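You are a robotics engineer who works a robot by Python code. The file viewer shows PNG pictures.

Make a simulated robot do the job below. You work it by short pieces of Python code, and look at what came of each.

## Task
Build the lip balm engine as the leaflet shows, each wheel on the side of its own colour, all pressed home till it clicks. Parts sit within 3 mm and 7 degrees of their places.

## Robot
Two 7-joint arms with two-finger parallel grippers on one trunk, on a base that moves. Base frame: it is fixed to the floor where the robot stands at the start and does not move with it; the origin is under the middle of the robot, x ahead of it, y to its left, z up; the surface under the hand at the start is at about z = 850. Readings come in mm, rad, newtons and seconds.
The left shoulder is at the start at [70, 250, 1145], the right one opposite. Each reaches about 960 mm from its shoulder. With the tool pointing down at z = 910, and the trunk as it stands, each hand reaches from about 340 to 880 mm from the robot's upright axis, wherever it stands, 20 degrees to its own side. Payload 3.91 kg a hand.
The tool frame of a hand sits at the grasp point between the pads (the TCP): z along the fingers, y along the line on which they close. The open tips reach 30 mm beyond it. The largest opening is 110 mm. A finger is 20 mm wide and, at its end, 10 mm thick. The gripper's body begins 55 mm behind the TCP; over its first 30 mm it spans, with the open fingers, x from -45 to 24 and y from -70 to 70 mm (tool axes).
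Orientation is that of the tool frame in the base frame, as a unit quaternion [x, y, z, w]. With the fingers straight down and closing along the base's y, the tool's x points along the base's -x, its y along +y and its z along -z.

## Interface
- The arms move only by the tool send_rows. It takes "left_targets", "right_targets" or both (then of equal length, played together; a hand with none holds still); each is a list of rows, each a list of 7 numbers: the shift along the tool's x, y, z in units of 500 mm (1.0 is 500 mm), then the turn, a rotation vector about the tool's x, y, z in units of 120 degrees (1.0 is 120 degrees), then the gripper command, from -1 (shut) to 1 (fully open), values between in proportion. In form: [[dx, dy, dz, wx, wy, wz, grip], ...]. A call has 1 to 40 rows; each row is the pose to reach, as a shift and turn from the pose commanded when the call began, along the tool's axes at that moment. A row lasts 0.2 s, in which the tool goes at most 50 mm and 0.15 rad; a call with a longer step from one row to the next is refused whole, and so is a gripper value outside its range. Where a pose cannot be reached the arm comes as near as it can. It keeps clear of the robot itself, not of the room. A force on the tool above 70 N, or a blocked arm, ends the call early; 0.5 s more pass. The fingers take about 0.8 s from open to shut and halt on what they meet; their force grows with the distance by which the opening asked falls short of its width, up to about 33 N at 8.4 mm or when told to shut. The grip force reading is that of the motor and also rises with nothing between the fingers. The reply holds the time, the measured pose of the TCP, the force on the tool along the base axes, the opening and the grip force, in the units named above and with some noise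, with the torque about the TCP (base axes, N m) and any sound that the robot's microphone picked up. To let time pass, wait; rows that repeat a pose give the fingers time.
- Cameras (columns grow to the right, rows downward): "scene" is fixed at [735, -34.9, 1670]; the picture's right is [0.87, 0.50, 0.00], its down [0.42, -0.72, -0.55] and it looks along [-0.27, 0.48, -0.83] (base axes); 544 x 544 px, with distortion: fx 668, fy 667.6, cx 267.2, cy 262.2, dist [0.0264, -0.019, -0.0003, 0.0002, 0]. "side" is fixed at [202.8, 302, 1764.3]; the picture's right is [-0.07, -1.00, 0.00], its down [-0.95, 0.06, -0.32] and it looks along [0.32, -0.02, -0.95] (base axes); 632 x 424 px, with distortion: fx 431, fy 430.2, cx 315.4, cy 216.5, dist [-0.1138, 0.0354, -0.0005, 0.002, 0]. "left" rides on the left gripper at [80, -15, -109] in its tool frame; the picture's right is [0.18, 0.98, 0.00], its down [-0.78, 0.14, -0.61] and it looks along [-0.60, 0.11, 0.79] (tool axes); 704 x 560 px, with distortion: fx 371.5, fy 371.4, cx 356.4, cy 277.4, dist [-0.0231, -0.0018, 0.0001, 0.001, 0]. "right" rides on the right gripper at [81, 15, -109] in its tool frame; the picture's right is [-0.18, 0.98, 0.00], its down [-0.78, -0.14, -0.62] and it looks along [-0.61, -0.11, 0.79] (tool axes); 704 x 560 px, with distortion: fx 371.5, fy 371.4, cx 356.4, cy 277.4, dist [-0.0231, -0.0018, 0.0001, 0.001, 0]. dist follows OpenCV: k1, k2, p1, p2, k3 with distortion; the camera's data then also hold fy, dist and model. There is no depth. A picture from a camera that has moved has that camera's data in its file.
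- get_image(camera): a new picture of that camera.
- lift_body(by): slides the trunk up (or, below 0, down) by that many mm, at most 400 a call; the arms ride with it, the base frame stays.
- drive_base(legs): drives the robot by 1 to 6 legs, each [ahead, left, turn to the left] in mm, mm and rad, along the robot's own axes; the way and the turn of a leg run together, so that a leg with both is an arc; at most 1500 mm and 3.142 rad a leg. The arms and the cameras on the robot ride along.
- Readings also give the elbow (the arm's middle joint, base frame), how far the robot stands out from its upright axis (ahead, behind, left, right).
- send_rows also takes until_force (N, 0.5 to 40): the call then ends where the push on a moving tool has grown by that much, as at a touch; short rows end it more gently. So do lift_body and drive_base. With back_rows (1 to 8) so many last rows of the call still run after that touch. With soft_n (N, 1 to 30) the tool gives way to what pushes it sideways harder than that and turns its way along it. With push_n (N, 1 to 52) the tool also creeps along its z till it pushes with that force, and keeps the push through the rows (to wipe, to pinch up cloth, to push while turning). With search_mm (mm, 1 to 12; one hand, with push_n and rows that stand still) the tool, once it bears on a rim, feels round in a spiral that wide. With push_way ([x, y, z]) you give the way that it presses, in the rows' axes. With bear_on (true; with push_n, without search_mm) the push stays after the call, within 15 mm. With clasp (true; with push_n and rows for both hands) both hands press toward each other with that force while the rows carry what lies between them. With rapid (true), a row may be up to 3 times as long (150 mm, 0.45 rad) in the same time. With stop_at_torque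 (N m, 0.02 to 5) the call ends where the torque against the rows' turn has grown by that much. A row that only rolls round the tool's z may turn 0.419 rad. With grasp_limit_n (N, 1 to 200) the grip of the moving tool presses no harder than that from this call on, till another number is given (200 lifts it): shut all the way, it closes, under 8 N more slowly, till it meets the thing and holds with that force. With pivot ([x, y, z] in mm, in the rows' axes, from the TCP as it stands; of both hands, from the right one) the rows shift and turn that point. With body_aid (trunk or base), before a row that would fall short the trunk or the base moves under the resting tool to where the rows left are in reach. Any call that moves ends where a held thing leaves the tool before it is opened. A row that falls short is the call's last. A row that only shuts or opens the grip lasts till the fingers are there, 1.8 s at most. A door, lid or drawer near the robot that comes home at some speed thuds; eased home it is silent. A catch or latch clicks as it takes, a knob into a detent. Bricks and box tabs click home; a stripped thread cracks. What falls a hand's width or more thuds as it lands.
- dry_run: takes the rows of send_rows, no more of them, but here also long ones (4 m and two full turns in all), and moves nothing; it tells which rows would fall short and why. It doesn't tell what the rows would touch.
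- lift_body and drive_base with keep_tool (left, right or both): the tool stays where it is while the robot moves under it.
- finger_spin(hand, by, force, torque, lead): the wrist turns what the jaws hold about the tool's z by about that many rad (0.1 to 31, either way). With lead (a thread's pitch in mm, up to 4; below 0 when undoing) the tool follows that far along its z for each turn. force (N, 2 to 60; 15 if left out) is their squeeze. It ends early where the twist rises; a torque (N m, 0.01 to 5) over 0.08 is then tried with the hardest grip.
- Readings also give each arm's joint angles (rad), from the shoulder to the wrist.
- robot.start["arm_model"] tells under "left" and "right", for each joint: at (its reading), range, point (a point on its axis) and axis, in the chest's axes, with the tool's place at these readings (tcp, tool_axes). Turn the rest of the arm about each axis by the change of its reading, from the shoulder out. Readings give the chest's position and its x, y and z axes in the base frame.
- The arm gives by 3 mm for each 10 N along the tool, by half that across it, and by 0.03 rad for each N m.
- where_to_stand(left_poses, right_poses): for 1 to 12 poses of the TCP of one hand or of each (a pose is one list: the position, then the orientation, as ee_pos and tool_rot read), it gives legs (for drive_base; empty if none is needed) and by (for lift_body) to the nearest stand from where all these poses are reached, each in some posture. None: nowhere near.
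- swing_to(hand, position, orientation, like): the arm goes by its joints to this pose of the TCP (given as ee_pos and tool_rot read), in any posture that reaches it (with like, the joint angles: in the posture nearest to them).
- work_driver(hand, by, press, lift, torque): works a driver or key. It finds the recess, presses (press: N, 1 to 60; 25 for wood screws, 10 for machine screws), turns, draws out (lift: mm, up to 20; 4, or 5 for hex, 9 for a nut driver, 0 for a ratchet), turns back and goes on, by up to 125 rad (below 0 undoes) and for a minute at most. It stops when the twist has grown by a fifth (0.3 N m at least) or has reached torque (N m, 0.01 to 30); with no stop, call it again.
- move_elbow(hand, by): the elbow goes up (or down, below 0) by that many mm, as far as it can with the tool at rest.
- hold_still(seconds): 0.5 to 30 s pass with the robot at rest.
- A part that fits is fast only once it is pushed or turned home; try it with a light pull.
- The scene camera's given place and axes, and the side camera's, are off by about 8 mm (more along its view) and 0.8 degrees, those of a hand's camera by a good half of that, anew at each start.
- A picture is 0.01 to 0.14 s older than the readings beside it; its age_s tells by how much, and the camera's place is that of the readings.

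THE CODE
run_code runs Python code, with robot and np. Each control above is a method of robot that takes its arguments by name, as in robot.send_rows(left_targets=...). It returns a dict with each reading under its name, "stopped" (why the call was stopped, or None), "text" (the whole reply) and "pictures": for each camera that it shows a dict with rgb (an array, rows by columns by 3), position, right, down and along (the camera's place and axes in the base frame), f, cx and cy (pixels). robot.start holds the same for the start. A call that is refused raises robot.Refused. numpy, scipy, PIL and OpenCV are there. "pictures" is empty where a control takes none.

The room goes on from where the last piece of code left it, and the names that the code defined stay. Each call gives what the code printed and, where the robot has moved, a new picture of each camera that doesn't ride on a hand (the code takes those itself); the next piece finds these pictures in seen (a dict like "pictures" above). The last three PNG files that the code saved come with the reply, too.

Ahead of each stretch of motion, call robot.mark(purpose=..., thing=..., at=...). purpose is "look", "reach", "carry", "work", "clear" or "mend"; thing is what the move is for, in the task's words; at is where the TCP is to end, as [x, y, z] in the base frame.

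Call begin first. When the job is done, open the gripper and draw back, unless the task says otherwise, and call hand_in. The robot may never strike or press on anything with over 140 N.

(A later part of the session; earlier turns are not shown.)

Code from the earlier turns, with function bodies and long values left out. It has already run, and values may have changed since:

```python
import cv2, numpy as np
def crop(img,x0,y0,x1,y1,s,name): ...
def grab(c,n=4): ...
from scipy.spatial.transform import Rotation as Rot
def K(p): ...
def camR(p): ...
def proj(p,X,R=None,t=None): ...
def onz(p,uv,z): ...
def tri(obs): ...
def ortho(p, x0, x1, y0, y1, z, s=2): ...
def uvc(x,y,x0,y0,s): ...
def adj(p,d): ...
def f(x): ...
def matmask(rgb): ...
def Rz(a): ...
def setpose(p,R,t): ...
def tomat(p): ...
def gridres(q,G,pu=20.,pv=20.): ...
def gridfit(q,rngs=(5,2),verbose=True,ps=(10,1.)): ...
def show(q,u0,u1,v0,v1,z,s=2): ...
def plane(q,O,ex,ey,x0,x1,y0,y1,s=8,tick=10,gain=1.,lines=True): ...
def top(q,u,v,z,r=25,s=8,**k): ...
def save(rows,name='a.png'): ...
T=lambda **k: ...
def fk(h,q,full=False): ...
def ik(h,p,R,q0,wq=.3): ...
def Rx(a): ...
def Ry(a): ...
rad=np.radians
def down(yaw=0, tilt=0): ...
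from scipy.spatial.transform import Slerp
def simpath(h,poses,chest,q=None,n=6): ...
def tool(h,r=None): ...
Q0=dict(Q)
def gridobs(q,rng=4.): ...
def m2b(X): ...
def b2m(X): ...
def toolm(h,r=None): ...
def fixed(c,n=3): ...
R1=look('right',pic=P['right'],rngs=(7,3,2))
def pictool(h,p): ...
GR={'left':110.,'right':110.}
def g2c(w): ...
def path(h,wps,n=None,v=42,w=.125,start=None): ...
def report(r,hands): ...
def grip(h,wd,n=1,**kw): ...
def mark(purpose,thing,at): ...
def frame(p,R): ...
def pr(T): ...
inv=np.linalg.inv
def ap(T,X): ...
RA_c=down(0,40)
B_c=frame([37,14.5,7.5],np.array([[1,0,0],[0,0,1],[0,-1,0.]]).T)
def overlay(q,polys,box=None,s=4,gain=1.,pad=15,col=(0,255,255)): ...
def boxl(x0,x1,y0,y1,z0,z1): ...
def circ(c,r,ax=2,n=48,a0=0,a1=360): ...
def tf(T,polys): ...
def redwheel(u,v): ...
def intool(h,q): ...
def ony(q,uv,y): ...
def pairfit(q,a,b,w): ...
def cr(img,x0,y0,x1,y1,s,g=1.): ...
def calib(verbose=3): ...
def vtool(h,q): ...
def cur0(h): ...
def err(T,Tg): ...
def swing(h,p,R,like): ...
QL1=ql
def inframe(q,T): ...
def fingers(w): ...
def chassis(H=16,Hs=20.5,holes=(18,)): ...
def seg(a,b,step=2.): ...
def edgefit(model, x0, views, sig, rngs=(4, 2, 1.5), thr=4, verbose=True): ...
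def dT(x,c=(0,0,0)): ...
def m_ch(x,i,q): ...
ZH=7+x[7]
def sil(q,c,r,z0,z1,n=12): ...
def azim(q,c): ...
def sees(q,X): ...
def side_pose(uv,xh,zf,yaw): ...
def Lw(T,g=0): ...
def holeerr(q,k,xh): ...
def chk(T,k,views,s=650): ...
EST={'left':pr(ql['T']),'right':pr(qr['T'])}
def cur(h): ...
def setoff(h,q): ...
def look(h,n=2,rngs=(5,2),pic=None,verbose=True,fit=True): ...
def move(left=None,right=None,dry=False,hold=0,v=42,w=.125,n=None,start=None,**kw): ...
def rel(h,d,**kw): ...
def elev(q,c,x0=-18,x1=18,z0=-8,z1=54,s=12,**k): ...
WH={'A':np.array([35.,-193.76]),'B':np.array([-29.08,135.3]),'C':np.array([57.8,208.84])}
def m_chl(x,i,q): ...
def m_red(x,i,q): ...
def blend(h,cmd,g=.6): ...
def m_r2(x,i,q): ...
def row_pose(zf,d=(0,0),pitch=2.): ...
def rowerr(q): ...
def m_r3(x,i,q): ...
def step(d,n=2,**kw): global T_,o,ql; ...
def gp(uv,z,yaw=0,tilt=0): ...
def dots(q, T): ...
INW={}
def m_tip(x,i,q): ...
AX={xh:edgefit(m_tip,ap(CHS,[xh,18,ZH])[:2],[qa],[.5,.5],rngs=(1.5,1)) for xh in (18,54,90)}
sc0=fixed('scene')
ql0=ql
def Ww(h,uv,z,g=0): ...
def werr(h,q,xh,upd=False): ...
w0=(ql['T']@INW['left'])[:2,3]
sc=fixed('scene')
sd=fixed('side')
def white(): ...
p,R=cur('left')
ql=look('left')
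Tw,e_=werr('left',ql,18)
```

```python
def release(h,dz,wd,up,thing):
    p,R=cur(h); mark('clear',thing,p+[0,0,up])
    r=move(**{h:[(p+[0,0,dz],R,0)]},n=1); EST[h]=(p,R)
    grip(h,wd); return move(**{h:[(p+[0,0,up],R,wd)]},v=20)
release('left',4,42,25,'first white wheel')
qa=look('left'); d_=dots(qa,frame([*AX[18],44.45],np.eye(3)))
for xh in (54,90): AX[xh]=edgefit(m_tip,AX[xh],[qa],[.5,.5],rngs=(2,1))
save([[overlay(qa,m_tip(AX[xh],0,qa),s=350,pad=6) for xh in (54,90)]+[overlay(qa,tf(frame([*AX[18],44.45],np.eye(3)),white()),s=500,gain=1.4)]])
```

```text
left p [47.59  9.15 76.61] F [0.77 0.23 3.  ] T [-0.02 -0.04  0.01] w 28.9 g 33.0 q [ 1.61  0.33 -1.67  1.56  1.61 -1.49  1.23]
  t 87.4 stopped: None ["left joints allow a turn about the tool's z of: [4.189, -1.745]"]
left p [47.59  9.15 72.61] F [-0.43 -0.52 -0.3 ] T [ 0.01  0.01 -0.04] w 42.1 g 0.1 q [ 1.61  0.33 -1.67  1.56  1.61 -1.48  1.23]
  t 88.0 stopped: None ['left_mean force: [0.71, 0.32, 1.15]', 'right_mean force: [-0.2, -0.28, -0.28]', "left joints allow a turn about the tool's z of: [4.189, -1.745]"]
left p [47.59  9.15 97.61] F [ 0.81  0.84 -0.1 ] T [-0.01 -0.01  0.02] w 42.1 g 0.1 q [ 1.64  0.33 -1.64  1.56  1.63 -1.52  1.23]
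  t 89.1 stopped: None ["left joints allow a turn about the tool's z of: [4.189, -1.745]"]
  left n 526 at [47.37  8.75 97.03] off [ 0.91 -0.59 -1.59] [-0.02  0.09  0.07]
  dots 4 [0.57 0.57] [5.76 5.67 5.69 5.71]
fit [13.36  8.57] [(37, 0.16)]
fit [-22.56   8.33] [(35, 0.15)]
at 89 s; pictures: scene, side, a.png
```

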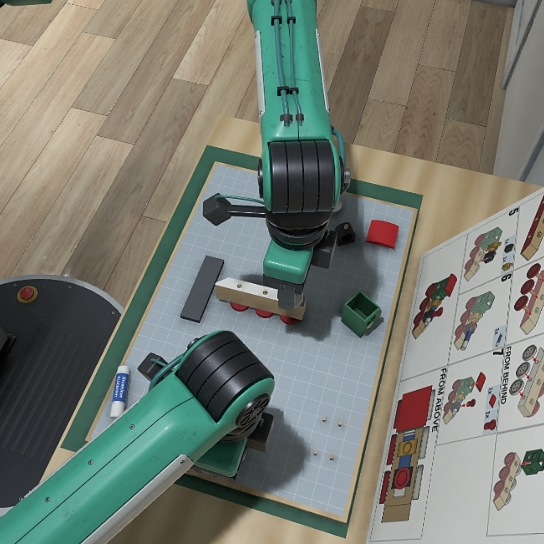

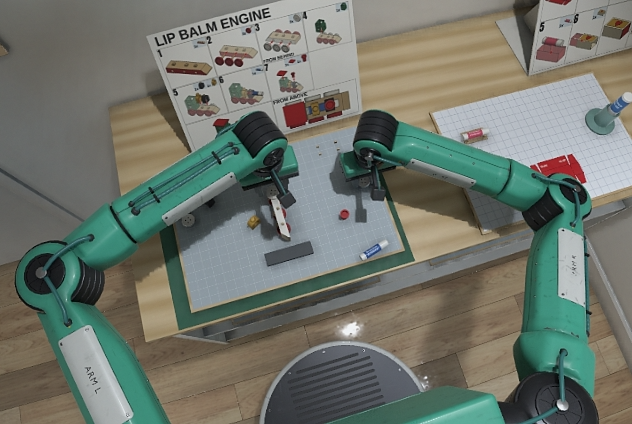

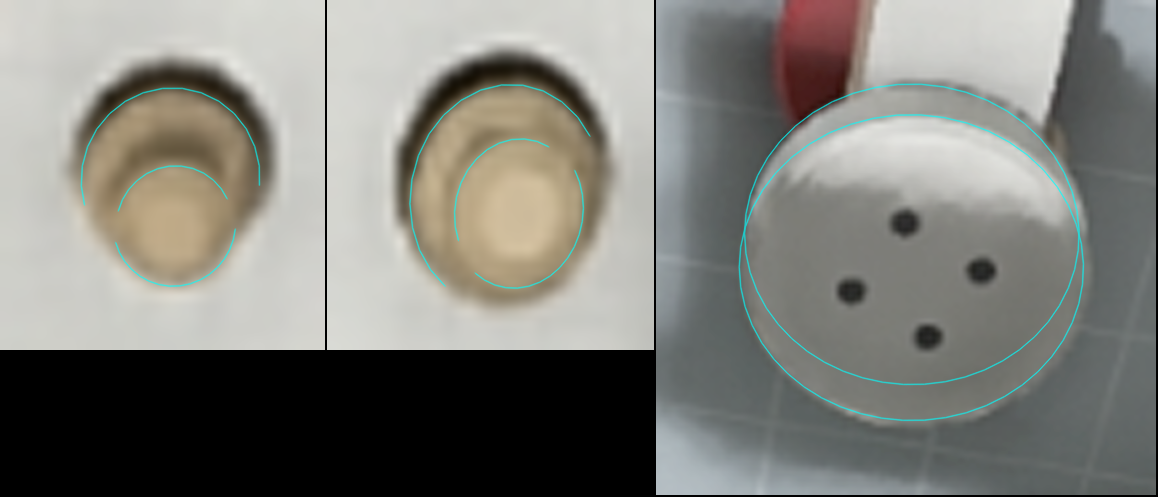

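```python
qr=look('right',verbose=False)
w0=(qr['T']@INW['right'])[:2,3]; BI=np.array([.4,0])
L=[(*gp(WH['C']+[0,-15],85),44),(*gp(WH['C'],48),44)]
Rr=[Ww('right',w0,45),Ww('right',(w0+AX[90])/2,66),Ww('right',AX[90]+BI,63),Ww('right',AX[90]+BI,54)]
r=move(left=L,right=Rr,v=30,dry=True)
if 'every row' in r['text']:
    mark('carry','second white wheel onto the front axle',Ww('right',AX[90],44.5)[0])
    move(left=L,right=Rr,v=30); cmd=cur('right')
    ql=look('left'); qr=look('right'); Tw,e_=werr('right',qr,90); dots(ql,frame([*WH['C'],0],np.eye(3)))
    save([[ql['rgb'],qr['rgb']]])
```

```text
11 every row is in reach
left p [ 56.8  208.84  48.  ] F [0.21 0.47 0.7 ] T [-0.    0.    0.02] w 42.1 g 0.1 q [ 1.58  0.74 -1.7   1.69  1.56 -1.45  0.95]
right p [-23.35   8.69  83.33] F [ 0.28 -0.58  0.1 ] T [-0.04  0.02  0.01] w 29.2 g 32.7 q [ 1.4   0.27 -1.39  1.72 -1.72  1.73 -1.71]
  t 92.5 stopped: None ["left joints allow a turn about the tool's z of: [3.84, -1.92]", "right joints allow a turn about the tool's z of: [4.712, -1.222]"]
  left n 196 at [ 56.7  207.88  47.08] off [-0.4  -0.68 -1.25] [0.04 0.06 0.04]
  right n 524 at [-23.92  10.2   83.22] off [-0.05  0.18 -0.95] [-0.14  0.04 -0.01]
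  dots 4 [0.01 0.01] [5.67 5.73 5.71 5.67]
  wheel-axle [-0.18  1.5   9.44] lean [0.01 0.  ]
  dots 4 [ 0.06 -0.01] [5.66 5.67 5.67 5.68]
at 92 s; pictures: scene, side, a.png
```

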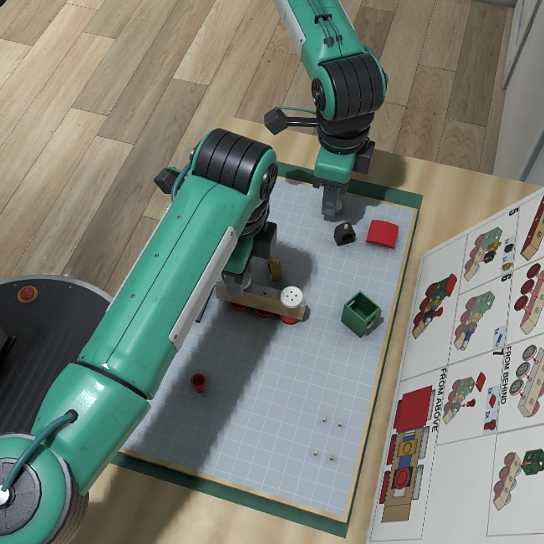

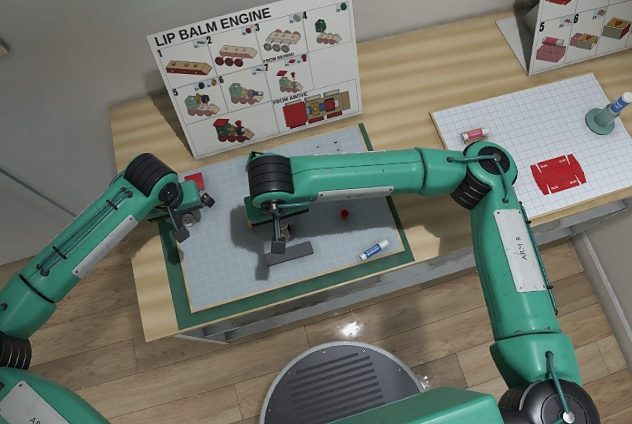

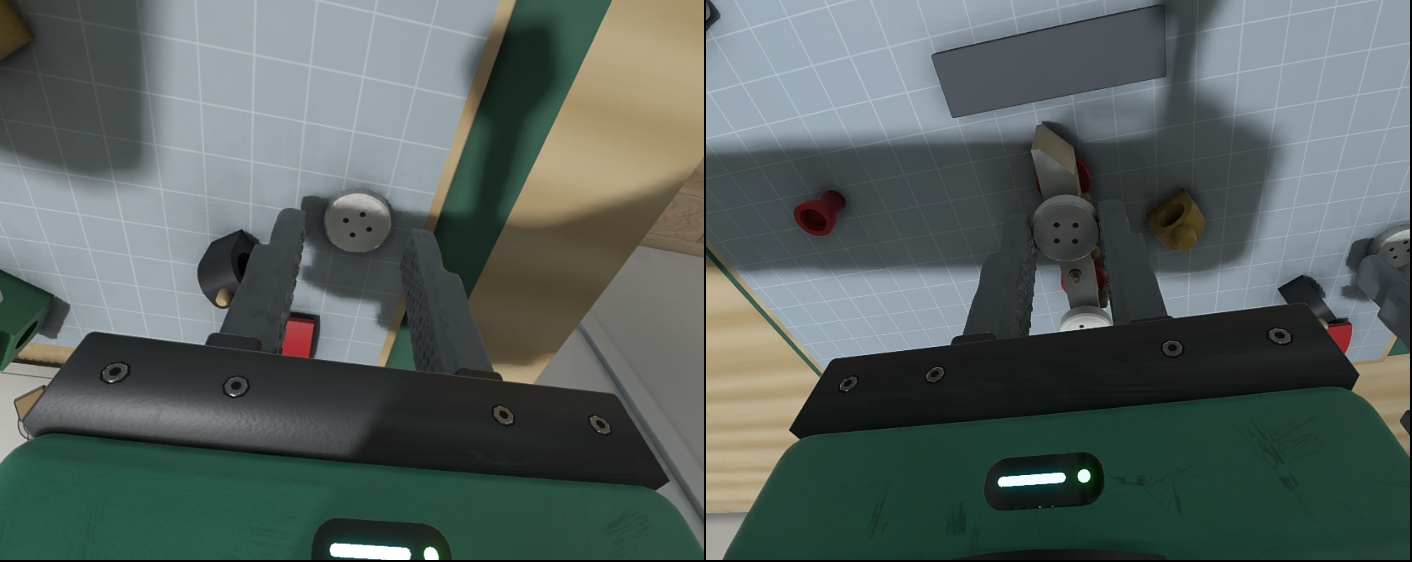

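```python
sc=fixed('scene')
try: dots(sc,frame([*AX[18],44.45],np.eye(3)))
except Exception as ex: print(ex)
p,R=cur('right')
move(right=[(p+[.45,-1.25,-3.3],R)],left=[(*gp(WH['C'],30.0),40)],v=8)
ql=look('left'); qr=look('right'); Tw,e_=werr('right',qr,90)
p,R=cur('right'); d=-.6*(e_[:2]-BI)
mark('work','second white wheel, pressed home',Ww('right',AX[90],44.5)[0])
r=move(right=[(p+[*d,-1],R),(p+[*d,-7],R)],v=1.5,until_force=5)
qr=look('right'); Tw,e_=werr('right',qr,90)
save([[top(sc,*AX[18],51.5,22,8)]])
```

```text
dots 4 [-0.16  1.08] [5.64 5.84 5.76 5.7 ]
left p [ 56.8  208.84  30.  ] F [1.28 0.22 0.1 ] T [-0.01  0.    0.02] w 42.1 g 0.0 q [ 1.56  0.74 -1.7   1.68  1.54 -1.43  0.94]
right p [-23.47   8.95  79.92] F [ 0.11  0.49 -0.6 ] T [-0.02 -0.02 -0.02] w 29.2 g 32.9 q [ 1.4   0.28 -1.4   1.73 -1.72  1.72 -1.71]
  t 93.8 stopped: None ["left joints allow a turn about the tool's z of: [3.84, -1.92]", "right joints allow a turn about the tool's z of: [4.712, -1.222]"]
  left n 163 at [ 56.26 209.68  31.18] off [ 0.63 -1.07 -0.92] [-0.17  0.09  0.09]
  right n 501 at [-23.87   8.29  79.56] off [-0.14  0.66 -0.03] [-0.02  0.08  0.1 ]
  dots 4 [0.02 0.01] [5.67 5.73 5.72 5.67]
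  wheel-axle [-0.12 -0.41  5.78] lean [-0.    0.01]
right p [-23.56   8.54  72.56] F [-0.71 -0.86  2.8 ] T [-0.09  0.02 -0.01] w 29.2 g 32.8 q [ 1.39  0.27 -1.4   1.72 -1.73  1.72 -1.72]
  t 95.6 stopped: None ["right joints allow a turn about the tool's z of: [4.712, -1.222]", 'heard: snap']
  right n 484 at [-23.12   8.39  73.7 ] off [0.68 0.78 0.06] [ 0.12 -0.    0.02]
  dots 4 [0.01 0.  ] [5.68 5.74 5.72 5.67]
  wheel-axle [ 0.63 -0.4  -0.08] lean [0.01 0.19]
at 96 s; pictures: scene, side, a.png
```

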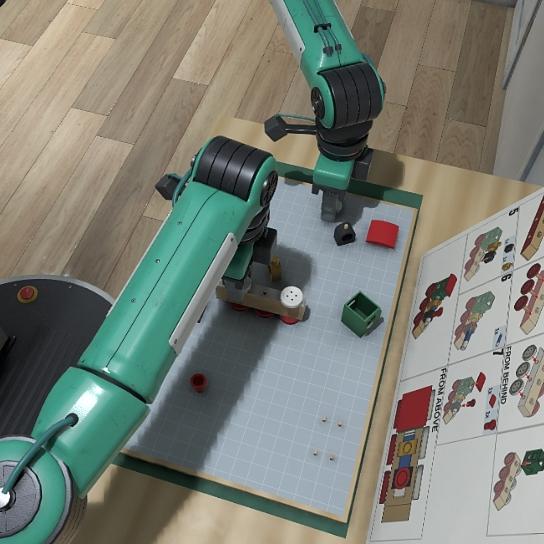

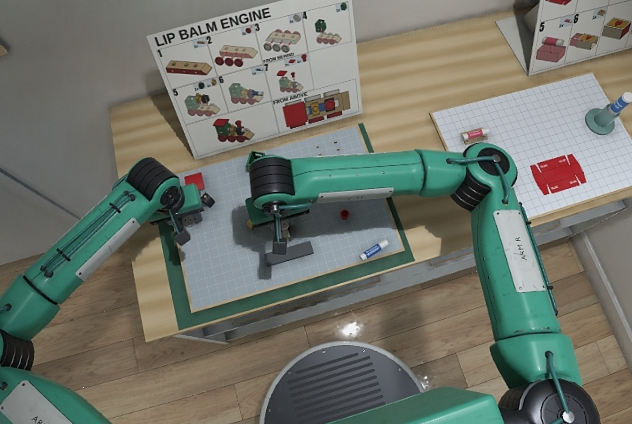

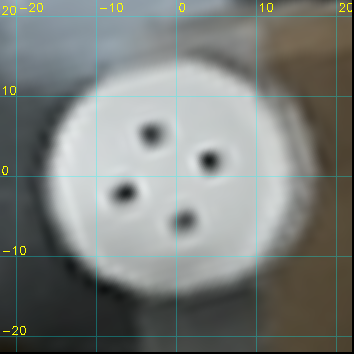

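```python
p,R=cur('right'); pl,Rl=cur('left')
r=move(right=[(p+[0,0,-4],R)],left=[(pl+[.3,-.4,-1.],Rl,36)],n=3,hold=2)
qr=look('right'); Tw,e_=werr('right',qr,90); ql=look('left')
p,R=cur('right'); mark('clear','second white wheel',p+[0,0,25])
move(right=[(p+[0,0,4],R,0)],n=1); EST['right']=(p,R)
r=robot.send_rows(left_targets=[[0,0,0,0,0,0,-1]],right_targets=[[0,0,0,0,0,0,g2c(42)]]); GR.update(left=0,right=42); report(r,['left','right'])
move(right=[(p+[0,0,26],R,42)],v=20)
ql=look('left',3); qa=look('right',3); sc=fixed('scene')
Tw=frame([*WH['C'],0],np.eye(3)); d_=dots(ql,Tw); Tw[:2,3]+=d_; INW['left']=inv(ql['T'])@Tw; BI=np.array([d_[0]*.8,0])
dots(qa,frame([*AX[90],44.45],np.eye(3)))
AX[54]=edgefit(m_tip,AX[54],[qa],[.5,.5],rngs=(2,1))
save([[overlay(qa,m_tip(AX[54],0,qa),s=450,pad=6,gain=1.8),qa['rgb']]])
```

```text
left p [ 56.56 209.28  30.18] F [ 0.21  0.47 -0.1 ] T [0.02 0.02 0.02] w 35.7 g 0.0 q [ 1.55  0.74 -1.7   1.68  1.54 -1.42  0.94]
right p [-23.12   8.39  69.7 ] F [-0.66 -1.08  8.6 ] T [-0.05  0.01 -0.02] w 29.2 g 33.3 q [ 1.39  0.28 -1.4   1.72 -1.73  1.71 -1.72]
  t 96.7 stopped: None ['left_mean force: [-0.06, 0.01, -0.23]', 'right_mean force: [-0.19, -0.44, 8.55]', "left joints allow a turn about the tool's z of: [3.84, -1.92]", "right joints allow a turn about the tool's z of: [4.712, -1.222]"]
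  right n 487 at [-23.07   8.53  73.52] off [ 0.65 -0.2   0.15] [0.04 0.   0.14]
  dots 4 [0.01 0.  ] [5.67 5.73 5.71 5.67]
  wheel-axle [ 0.7  -0.19 -0.26] lean [-0.04  0.05]
  left n 165 at [ 57.21 208.97  30.11] off [ 1.27 -1.79 -2.11] [-0.02  0.05  0.02]
right p [-23.07   8.53  77.52] F [-1.56 -0.98  2.8 ] T [-0.07  0.04  0.03] w 29.2 g 33.1 q [ 1.39  0.27 -1.4   1.72 -1.73  1.72 -1.72]
  t 97.1 stopped: None ["right joints allow a turn about the tool's z of: [4.712, -1.222]"]
left p [ 57.21 208.97  30.11] F [ 0.33  0.54 -1.3 ] T [0.02 0.02 0.  ] w 29.2 g 33.3 q [ 1.55  0.74 -1.7   1.68  1.54 -1.42  0.94]
right p [-23.07   8.53  73.52] F [-0.33  0.79  0.1 ] T [0.02 0.02 0.03] w 41.8 g 0.1 q [ 1.39  0.27 -1.41  1.72 -1.73  1.72 -1.72]
  t 97.8 stopped: None ['left_mean force: [0.12, 0.19, 0.32]', 'right_mean force: [0.09, -0.32, 1.1]', "left joints allow a turn about the tool's z of: [3.84, -1.92]", "right joints allow a turn about the tool's z of: [4.712, -1.222]"]
right p [-23.07   8.53  99.52] F [ 0.51 -0.01  0.4 ] T [0.02 0.03 0.01] w 41.8 g 0.0 q [ 1.43  0.27 -1.38  1.72 -1.69  1.75 -1.71]
  t 98.9 stopped: None ["right joints allow a turn about the tool's z of: [4.712, -1.222]"]
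  left n 159 at [ 57.38 208.66  29.49] off [ 1.25 -1.8  -2.19] [-0.02  0.05  0.02]
  right n 581 at [-23.77   9.28  98.61] off [-1.09  0.16  0.15] [-0.    0.13  0.04]
  dots 4 [-0.19 -0.21] [5.71 5.65 5.68 5.72]
  dots 4 [0.68 0.55] [5.67 5.68 5.67 5.69]
fit [12.82  8.99] [(45, 0.35)]
at 99 s; pictures: scene, side, a.png
```

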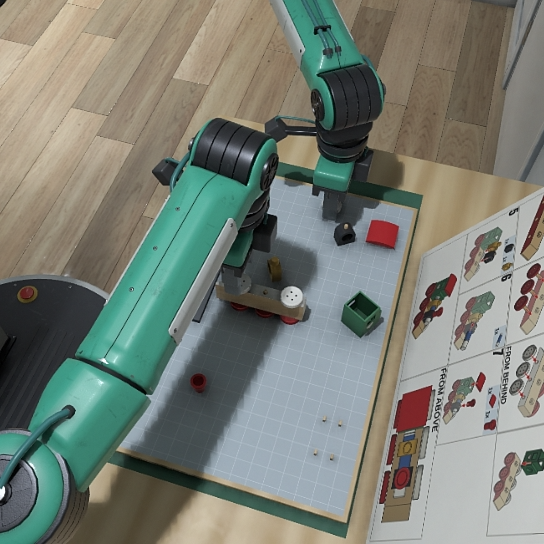

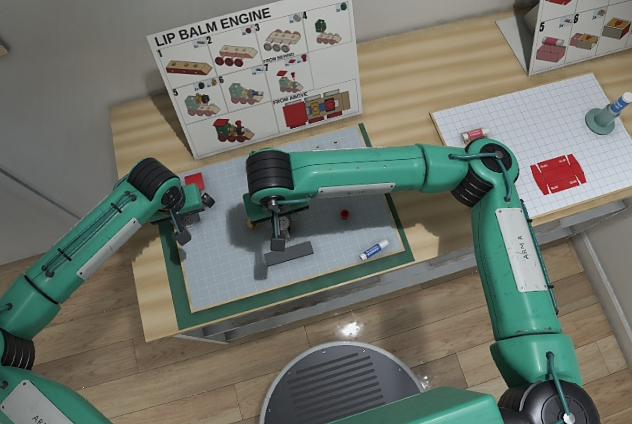

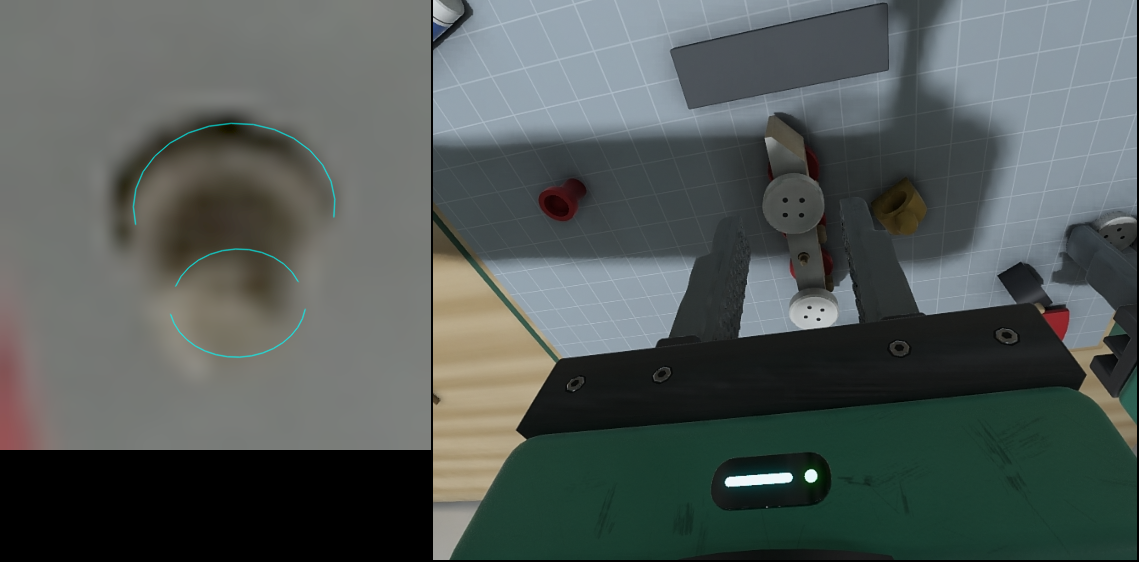

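```python
AX[54]=np.array([13.25,8.75]); BI=np.array([.15,0])
def m_pl(x,i,q):
    u0,u1,v0,v1,h=x[:5]; T=frame([-80,12,0],Rz(rad(x[5])))
    return tf(T,[seg([u0,v0+2,h],[u0,v1-2,h],4),seg([u1,v0+2,h],[u1,v1-2,h],4),seg([u0+2,v0,h],[u1-2,v0,h]),seg([u0+2,v1,h],[u1-2,v1,h])])
Vs=[qa,Q0['scene'],Q0['left'],R1,Q0['side']]
x=edgefit(m_pl,[-13.5,14,-52,52,7,.3],Vs,[2]*6,rngs=(1.5,1))
save([[overlay(q,m_pl(x,0,q)+tf(frame([-80,12,0],Rz(rad(x[5]))),boxl(*x[:4],0,x[4])),s=700,gain=1.6,pad=6) for q in Vs[i:i+2]] for i in (0,2)])
```

```text
Traceback (most recent call last):
  File "code61", line 7, in <module>
    x=edgefit(m_pl,[-13.5,14,-52,52,7,.3],Vs,[2]*6,rngs=(1.5,1))
  File "code28", line 23, in edgefit
    s=least_squares(lambda x:np.r_[np.concatenate(rs(x))/.3,(x-x0)/sig],x,loss='cauchy' if rg<3 else 'soft_l1',x_scale=np.minimum(sig,1)); x=s.x
  File "code28", line 23, in <lambda>
    s=least_squares(lambda x:np.r_[np.concatenate(rs(x))/.3,(x-x0)/sig],x,loss='cauchy' if rg<3 else 'soft_l1',x_scale=np.minimum(sig,1)); x=s.x
                                                  ~~^^^
  File "code28", line 22, in rs
    def rs(x): return [(((proj(q,np.vstack(model(x,i,q)))-OB[i][0])*OB[i][1]).sum(1))[OB[i][2]] for i,q in enumerate(views)]
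                          ~~~~~~~~~~~~~~~~~~~~~~~~~~~~~~~^~~~~~~~~
ValueError: operands could not be broadcast together with shapes (82,2) (76,2)
at 99 s; pictures: none, as the robot has not moved
```

```python
def sg(a,b,n=12): return np.linspace(np.array(a,float),np.array(b,float),n)
def m_pl(x,i,q):
    u0,u1,v0,v1,h=x[:5]; T=frame([-80,12,0],Rz(rad(x[5])))
    return tf(T,[sg([u0,v0+2,h],[u0,v1-2,h],25),sg([u1,v0+2,h],[u1,v1-2,h],25),sg([u0+2,v0,h],[u1-2,v0,h]),sg([u0+2,v1,h],[u1-2,v1,h])])
Vs=[qa,Q0['scene'],Q0['left'],R1,Q0['side']]
x=edgefit(m_pl,[-13.5,14,-52,52,7,.3],Vs,[2]*6,rngs=(1.5,1)); PL=x
save([[overlay(q,tf(frame([-80,12,0],Rz(rad(x[5]))),boxl(*x[:4],0,x[4])),s=700,gain=1.6,pad=6) for q in Vs[i:i+2]] for i in (0,2)])
```

```text
fit [-14.05  14.68 -52.18  52.71   6.17   0.03] [(73, 0.11), (64, 0.31), (65, 0.21), (70, 0.33), (74, 0.2)]
at 99 s; pictures: a.png
```

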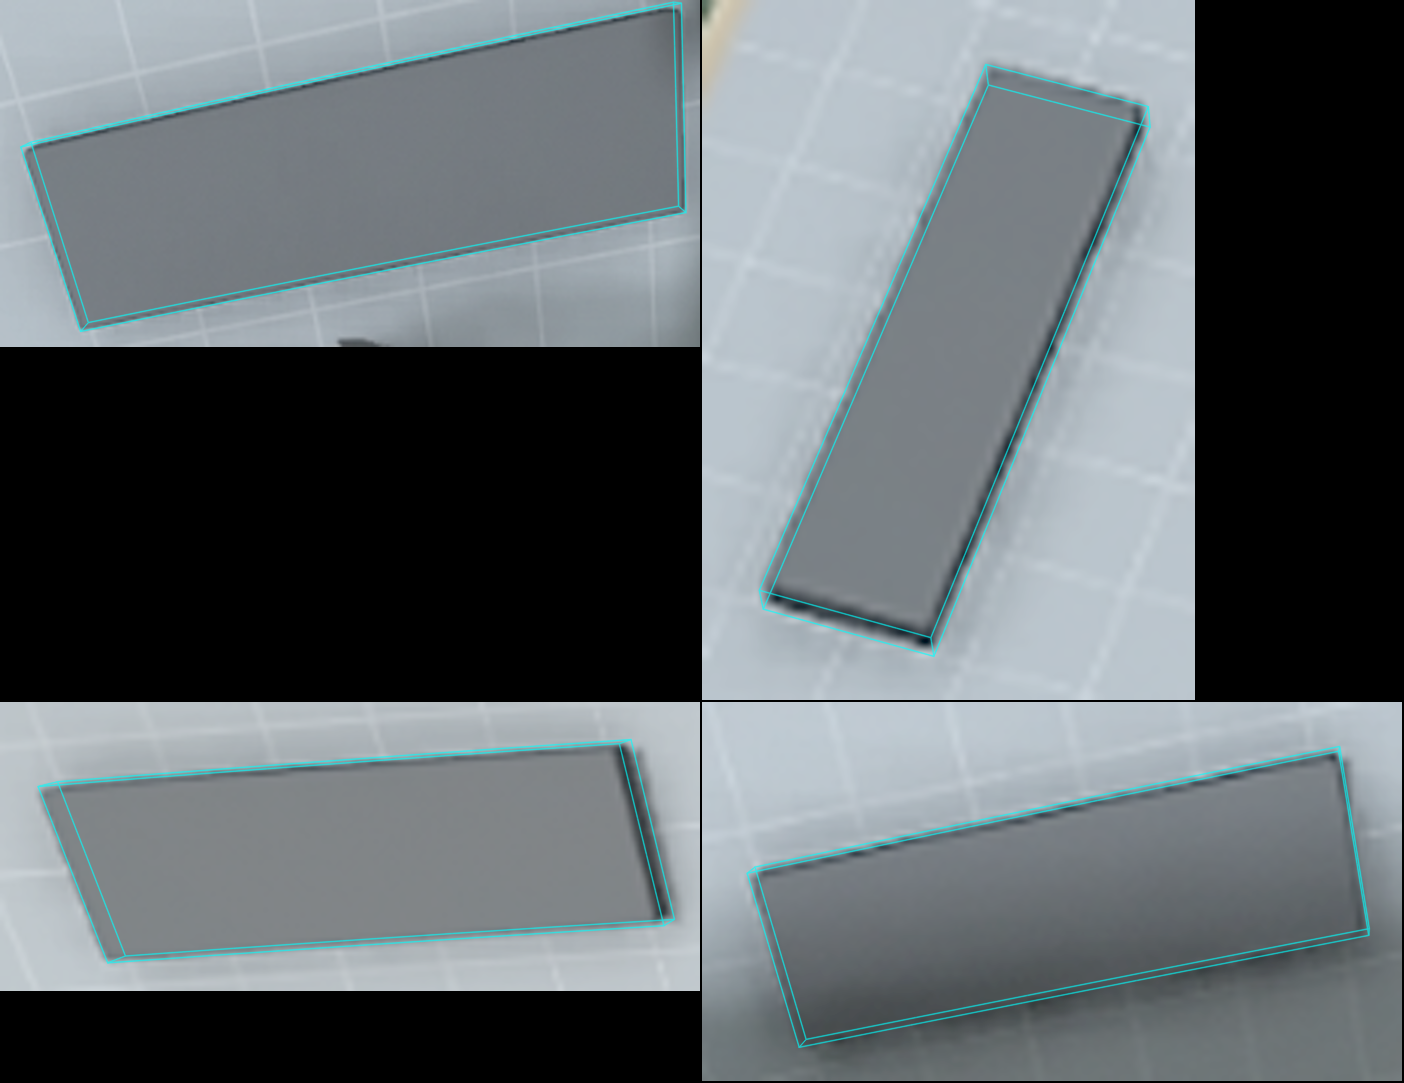

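```python
def m_pl(x,i,q):
    u0,u1,v0,v1,h=x[:5]; T=frame([-80,12,0],Rz(rad(x[5]))); c=q['position']-[-80,12,0]
    z=[0 if c[0]<-14 else h,0 if c[0]>14 else h,0 if c[1]<-52 else h,0 if c[1]>52 else h]
    return tf(T,[sg([u0,v0+4,z[0]],[u0,v1-4,z[0]],25),sg([u1,v0+4,z[1]],[u1,v1-4,z[1]],25),sg([u0+2,v0,z[2]],[u1-2,v0,z[2]],20),sg([u0+2,v1,z[3]],[u1-2,v1,z[3]],20)])
Vs=[qa,Q0['scene'],Q0['left'],R1,Q0['side'],QL1]
x=edgefit(m_pl,[-14,14,-52,52,7.5,0],Vs,[2]*6,rngs=(1.5,1)); PL=x
Tp=frame([-80,12,0],np.eye(3))
save([[plane(inframe(QL1,Tp),[x[1],0,0],[0,1,0],[0,0,1],-60,60,-6,16,11,tick=2,gain=1.6)],[plane(inframe(Q0['scene'],Tp),[0,x[2],0],[1,0,0],[0,0,1],-20,20,-6,16,14,tick=2,gain=1.6),plane(inframe(Q0['left'],Tp),[0,x[3],0],[1,0,0],[0,0,1],-20,20,-6,16,14,tick=2,gain=1.6)]])
```

```text
fit [-13.62  14.28 -51.58  52.32   7.92   0.  ] [(90, 0.1), (90, 0.12), (81, 0.11), (85, 0.18), (90, 0.09), (90, 0.13)]
at 99 s; pictures: a.png
```

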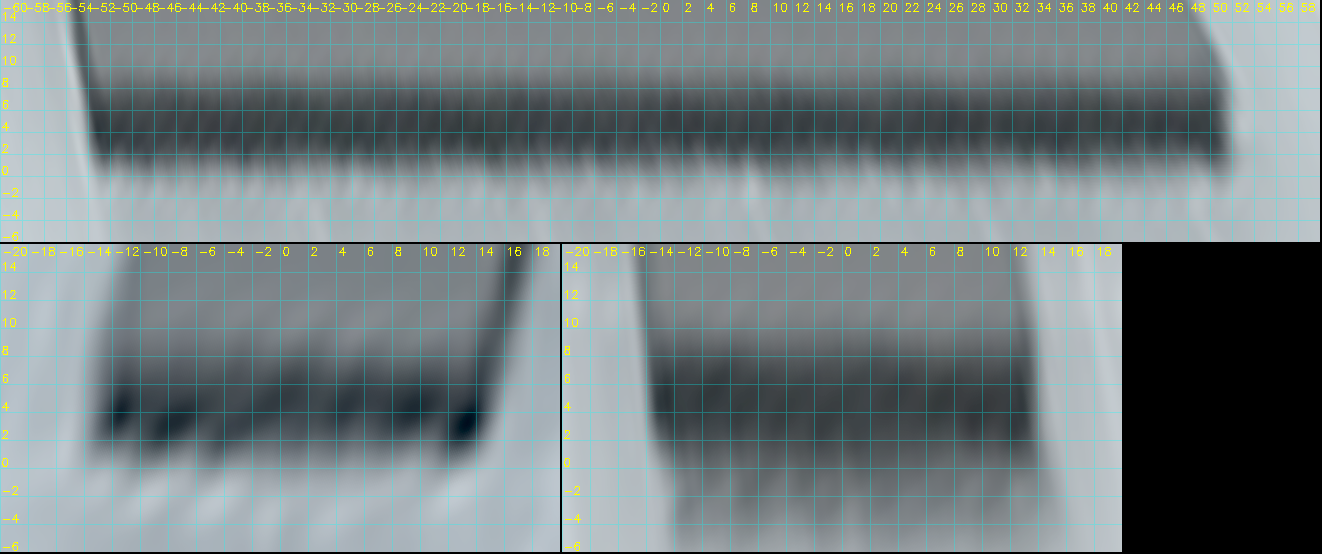

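```python
w0=(ql['T']@INW['left'])[:2,3]
RHo=Ry(rad(-90))@Rz(rad(-90))@RA_c
p,R=cur('right')
Rr=[(p+[5,-70,45],Slerp([0,1],Rot.from_matrix([R,RHo]))(.1).as_matrix(),50),([-5,-170,160],Slerp([0,1],Rot.from_matrix([R,RHo]))(.35).as_matrix(),60),([-10,-175,160],RHo,74)]
L=[Ww('left',w0,55),Ww('left',(w0+AX[54])/2,68),Ww('left',AX[54]+BI,66),Ww('left',AX[54]+BI,56)]
r=move(left=L,right=Rr,v=30,dry=True)
if 'every row' in r['text']:
    mark('carry','third white wheel onto the middle axle',Ww('left',AX[54],44.5)[0])
    move(left=L,right=Rr,v=30)
    ql=look('left'); Tw,e_=werr('left',ql,54); sc=fixed('scene')
    for xh in (18,90):
        for q in (ql,sc):
            try: dots(q,frame([*AX[xh],45.2],np.eye(3)))
            except Exception as ex: print('hidden')
    save([[ql['rgb']]])
```

```text
18 every row is in reach
left p [13.18  8.78 85.49] F [-0.69  0.57 -0.  ] T [ 0.01 -0.01  0.  ] w 29.2 g 32.5 q [ 1.63  0.36 -1.66  1.67  1.61 -1.5   1.31]
right p [ -10. -175.  160.] F [ 0.24  0.15 -0.8 ] T [ 0.03 -0.01 -0.01] w 72.2 g 0.0 q [ 0.32  0.86 -0.48  2.3  -2.65  0.42 -1.1 ]
  t 103.8 stopped: None ["left joints allow a turn about the tool's z of: [4.189, -1.745]", "right joints allow a turn about the tool's z of: [3.665, -2.094]"]
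  left n 585 at [13.75  8.77 85.15] off [ 0.17 -0.08 -0.74] [-0.04 -0.01  0.09]
  dots 4 [0. 0.] [5.72 5.65 5.68 5.74]
  wheel-axle [ 0.74  0.   11.22] lean [-0.03 -0.03]
  dots 4 [0.29 0.47] [5.69 5.65 5.68 5.67]
  dots 4 [-0.04  0.66] [5.68 5.85 5.76 5.72]
  dots 4 [0.22 0.69] [5.66 5.67 5.69 5.67]
  dots 3 [-1.46 -0.73] [4.9  5.15 0.39]
at 104 s; pictures: scene, side, a.png
```

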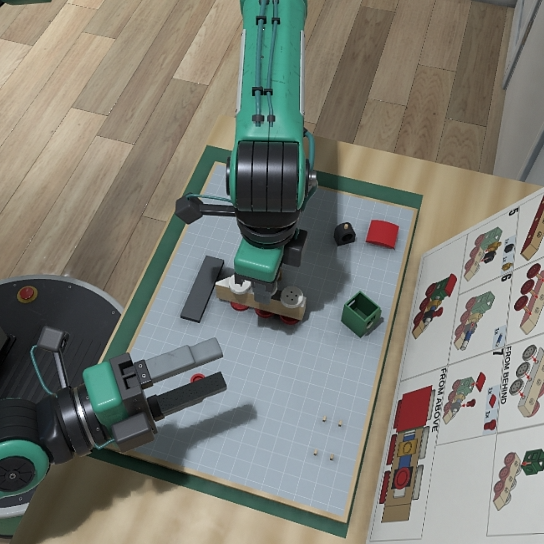

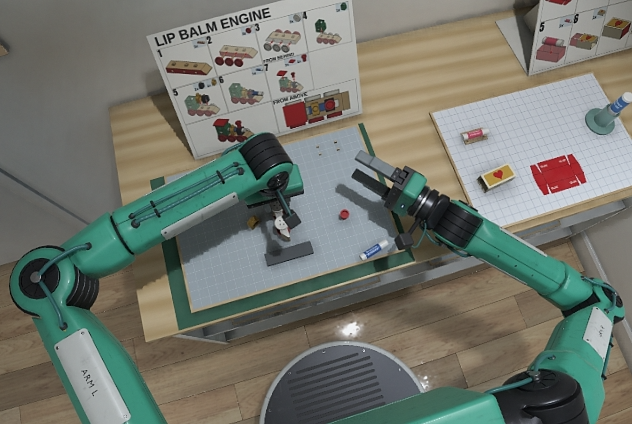

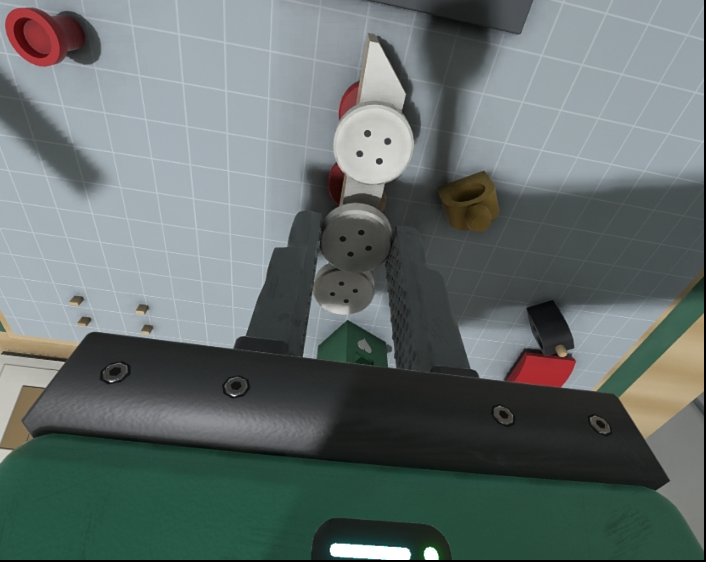

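```python
p,R=cur('left')
mark('work','third white wheel, pressed home',Ww('left',AX[54],44.5)[0])
r=move(left=[(p+[-.45,.1,-4],R),(p+[-.45,.1,-12],R)],v=1.8,until_force=6)
ql=look('left'); Tw,e_=werr('left',ql,54)
if e_[2]<4.5 and np.linalg.norm(e_[:2]-BI)<1:
    r=rel('left',[0,0,-4.5-max(0,e_[2])*1.3],v=2,hold=2)
    ql=look('left'); Tw,e_=werr('left',ql,54)
```

```text
left p [13.3   8.87 73.15] F [ 0.08 -1.45  2.4 ] T [-0.14 -0.06 -0.01] w 29.2 g 32.9 q [ 1.61  0.36 -1.67  1.68  1.6  -1.48  1.31]
  t 105.9 stopped: None ["left joints allow a turn about the tool's z of: [4.189, -1.745]", 'heard: snap']
  left n 552 at [13.25  9.06 74.21] off [ 0.25 -1.09 -0.27] [-0.06  0.06 -0.02]
  dots 4 [0. 0.] [5.72 5.66 5.67 5.73]
  wheel-axle [0.29 0.18 0.27] lean [-0.13  0.18]
left p [13.25  9.06 69.36] F [-0.94 -0.5  12.4 ] T [-0.02  0.09  0.03] w 29.2 g 33.2 q [ 1.61  0.36 -1.67  1.67  1.6  -1.48  1.3 ]
  t 107.3 stopped: None ['left_mean force: [-1.28, 0.08, 13.49]', 'right_mean force: [-0.46, -0.3, 0.23]', "left joints allow a turn about the tool's z of: [4.189, -1.745]"]
  left n 549 at [13.6   9.04 73.92] off [ 1.65 -1.01  0.99] [-0.11  0.02 -0.  ]
  dots 4 [0.01 0.01] [5.72 5.65 5.67 5.74]
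  wheel-axle [ 0.59  0.2  -0.01] lean [-0.03  0.12]
at 107 s; pictures: scene, side
```

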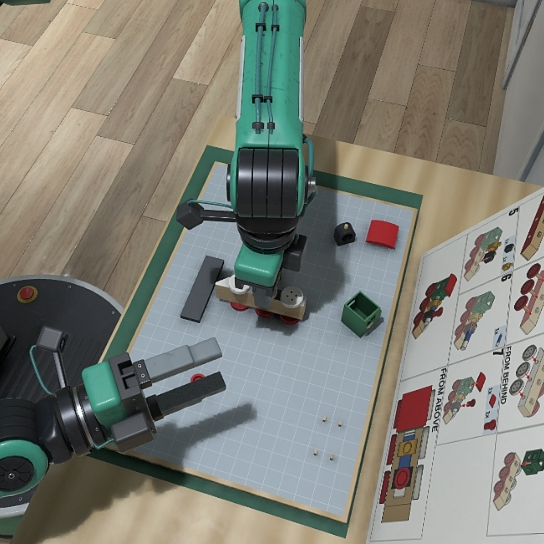

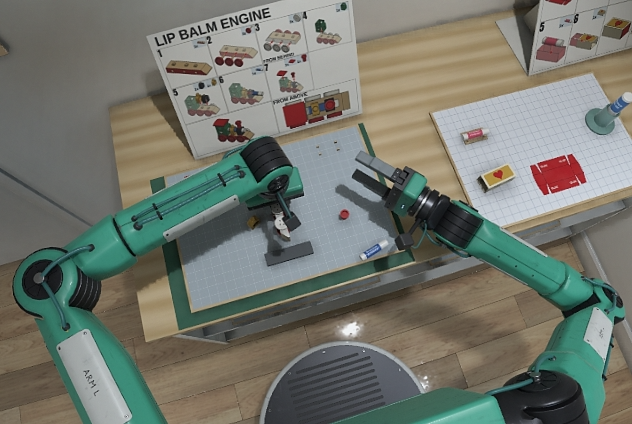

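```python
p,R=cur('left'); mark('reach','wheeled chassis, to stand it upright',[30.3,9,33])
move(left=[(p+[0,0,5],R,0)],n=1); EST['left']=(p,R)
grip('left',44)
CHS=side_pose([13.45,9.05],54,8.,0.1)
B2=frame([37,7,7],B_c[:3,:3])
pB,RB=pr(CHS@B2)
move(left=[(pB,RB,44)],v=12)
ql=look('left'); sc=fixed('scene',5); print(err(ql['T'],CHS@B2))
for xh in (18,54,90):
    for q in (ql,sc):
        try: dots(q,frame([*ap(CHS,[xh,0,ZH])[:2],45.],np.eye(3)))
        except Exception as ex: print('hidden')
save([[ql['rgb'],cr(sc['rgb'],200,250,330,340,5)]])
```

```text
left p [13.6   9.04 78.92] F [-1.11 -0.36  3.9 ] T [-0.06  0.11 -0.01] w 29.2 g 33.1 q [ 1.61  0.36 -1.66  1.67  1.6  -1.49  1.3 ]
  t 107.8 stopped: None ["left joints allow a turn about the tool's z of: [4.189, -1.745]"]
left p [13.6   9.04 73.92] F [ 0.06 -0.63 -0.4 ] T [ 0.01 -0.02  0.02] w 44.2 g 0.1 q [ 1.61  0.36 -1.66  1.67  1.6  -1.49  1.3 ]
  t 108.4 stopped: None ['left_mean force: [-0.57, 0.07, 1.22]', 'right_mean force: [-0.34, 0.1, 0.38]', "left joints allow a turn about the tool's z of: [4.189, -1.745]"]
left p [30.45  9.02 33.  ] F [-0.27  0.16  0.3 ] T [ 0.01 -0.01 -0.02] w 44.2 g 0.0 q [ 1.56  0.34 -1.71  1.6   1.55 -1.44  1.27]
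  t 110.0 stopped: None ["left joints allow a turn about the tool's z of: [4.189, -1.745]"]
  left n 302 at [30.24  9.87 31.89] off [ 1.07 -0.58 -0.23] [-0.08  0.09 -0.02]
[-0.21  0.84 -1.11  0.51 -0.09  0.  ]
  dots 3 [-1.48 -0.69] [6.03 3.85 6.02]
  dots 3 [2.15 1.4 ] [6.56 2.99 6.4 ]
  dots 4 [0.48 0.5 ] [5.68 5.67 5.71 5.69]
code53:14: RuntimeWarning: Mean of empty slice.
  c=np.array([ce[i]/s-10 for i in range(1,n) if st[i,4]>150]); print('  dots',len(c),c.mean(0),np.linalg.norm(c-c.mean(0),axis=1))
numpy/_core/_methods.py:144: RuntimeWarning: invalid value encountered in scalar divide
  ret = ret.dtype.type(ret / rcount)
hidden
  dots 4 [0.26 0.12] [5.7  5.7  5.68 5.72]
  dots 4 [-0.06  0.37] [5.77 5.87 5.43 5.83]
at 110 s; pictures: scene, side, a.png
```

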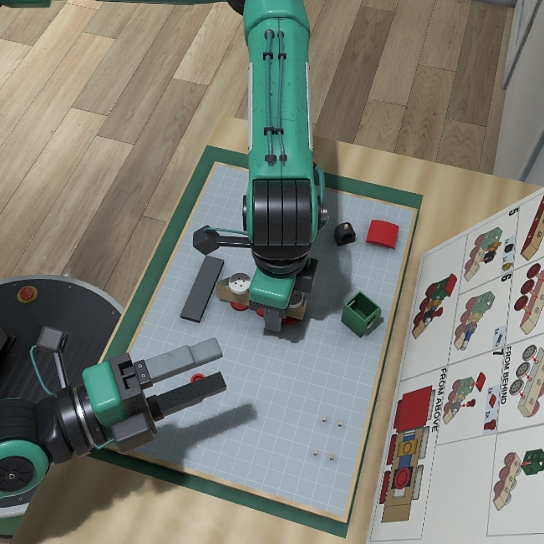

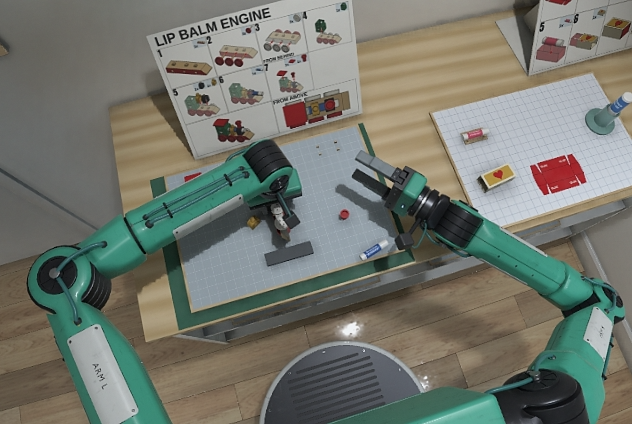

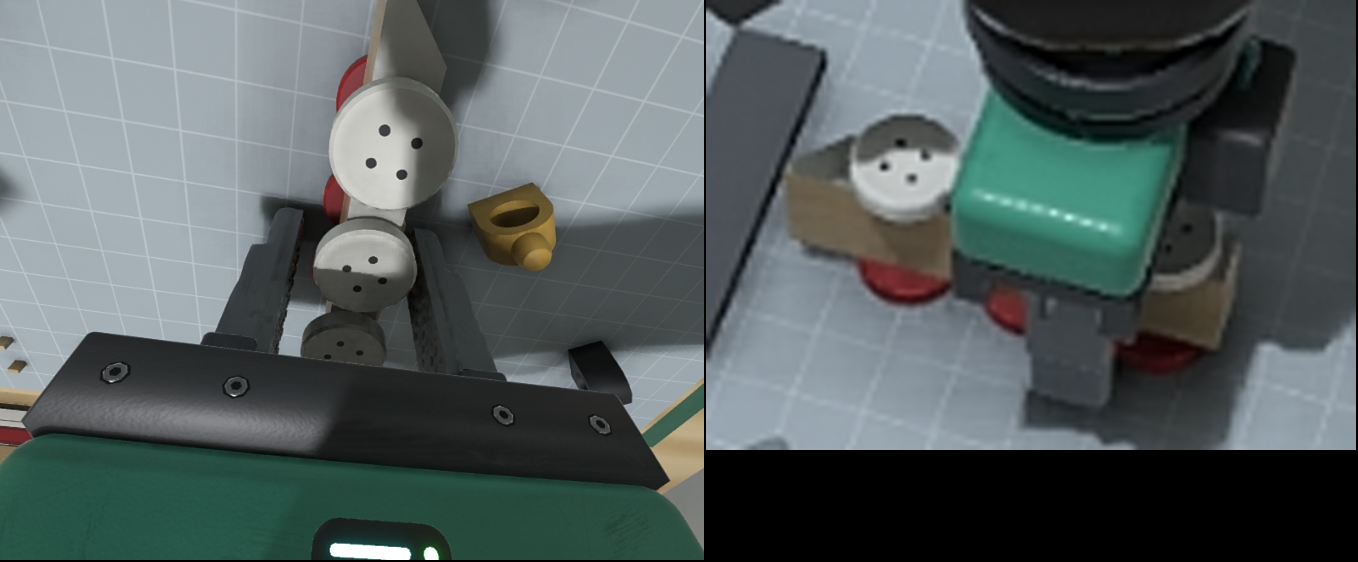

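```python
grip('left',0,grasp_limit_n=15)
p,R=cur('left'); mark('carry','wheeled chassis, to stand it upright',[43,-17,167])
move(left=[(p+[0,0,25],R,0)],v=12)
ql=look('left'); sc=fixed('scene'); sd=fixed('side')
def wheels():
    o=[]
    for x in (18,54,90):
        for y in (-26,-19.3,19.3,26): o.append(circ([x,y,7],14.9,1,32))
    return o
T_=ql['T']@inv(frame([37.2,6.5,7],B_c[:3,:3]))
save([[overlay(q,tf(T_,chassis()+wheels()),s=650,gain=1.3) for q in (ql,sc,sd)]])
```

```text
left p [30.24  9.87 31.89] F [ 0.04  0.19 -0.1 ] T [ 0.03 -0.01  0.  ] w 24.1 g 12.5 q [ 1.56  0.34 -1.71  1.6   1.55 -1.44  1.27]
  t 111.6 stopped: None ['left_mean force: [-0.03, -0.18, -0.06]', 'right_mean force: [0.25, -0.18, 0.01]', "left joints allow a turn about the tool's z of: [4.189, -1.745]"]
left p [30.24  9.87 56.89] F [ 0.74 -0.37  0.1 ] T [-0.03 -0.02 -0.03] w 24.0 g 12.4 q [ 1.59  0.34 -1.68  1.61  1.58 -1.47  1.27]
  t 112.9 stopped: None ["left joints allow a turn about the tool's z of: [4.189, -1.745]"]
  left n 449 at [30.42  9.6  56.61] off [ 0.84 -0.41 -0.38] [-0.05  0.06 -0.02]
at 113 s; pictures: scene, side, a.png
```

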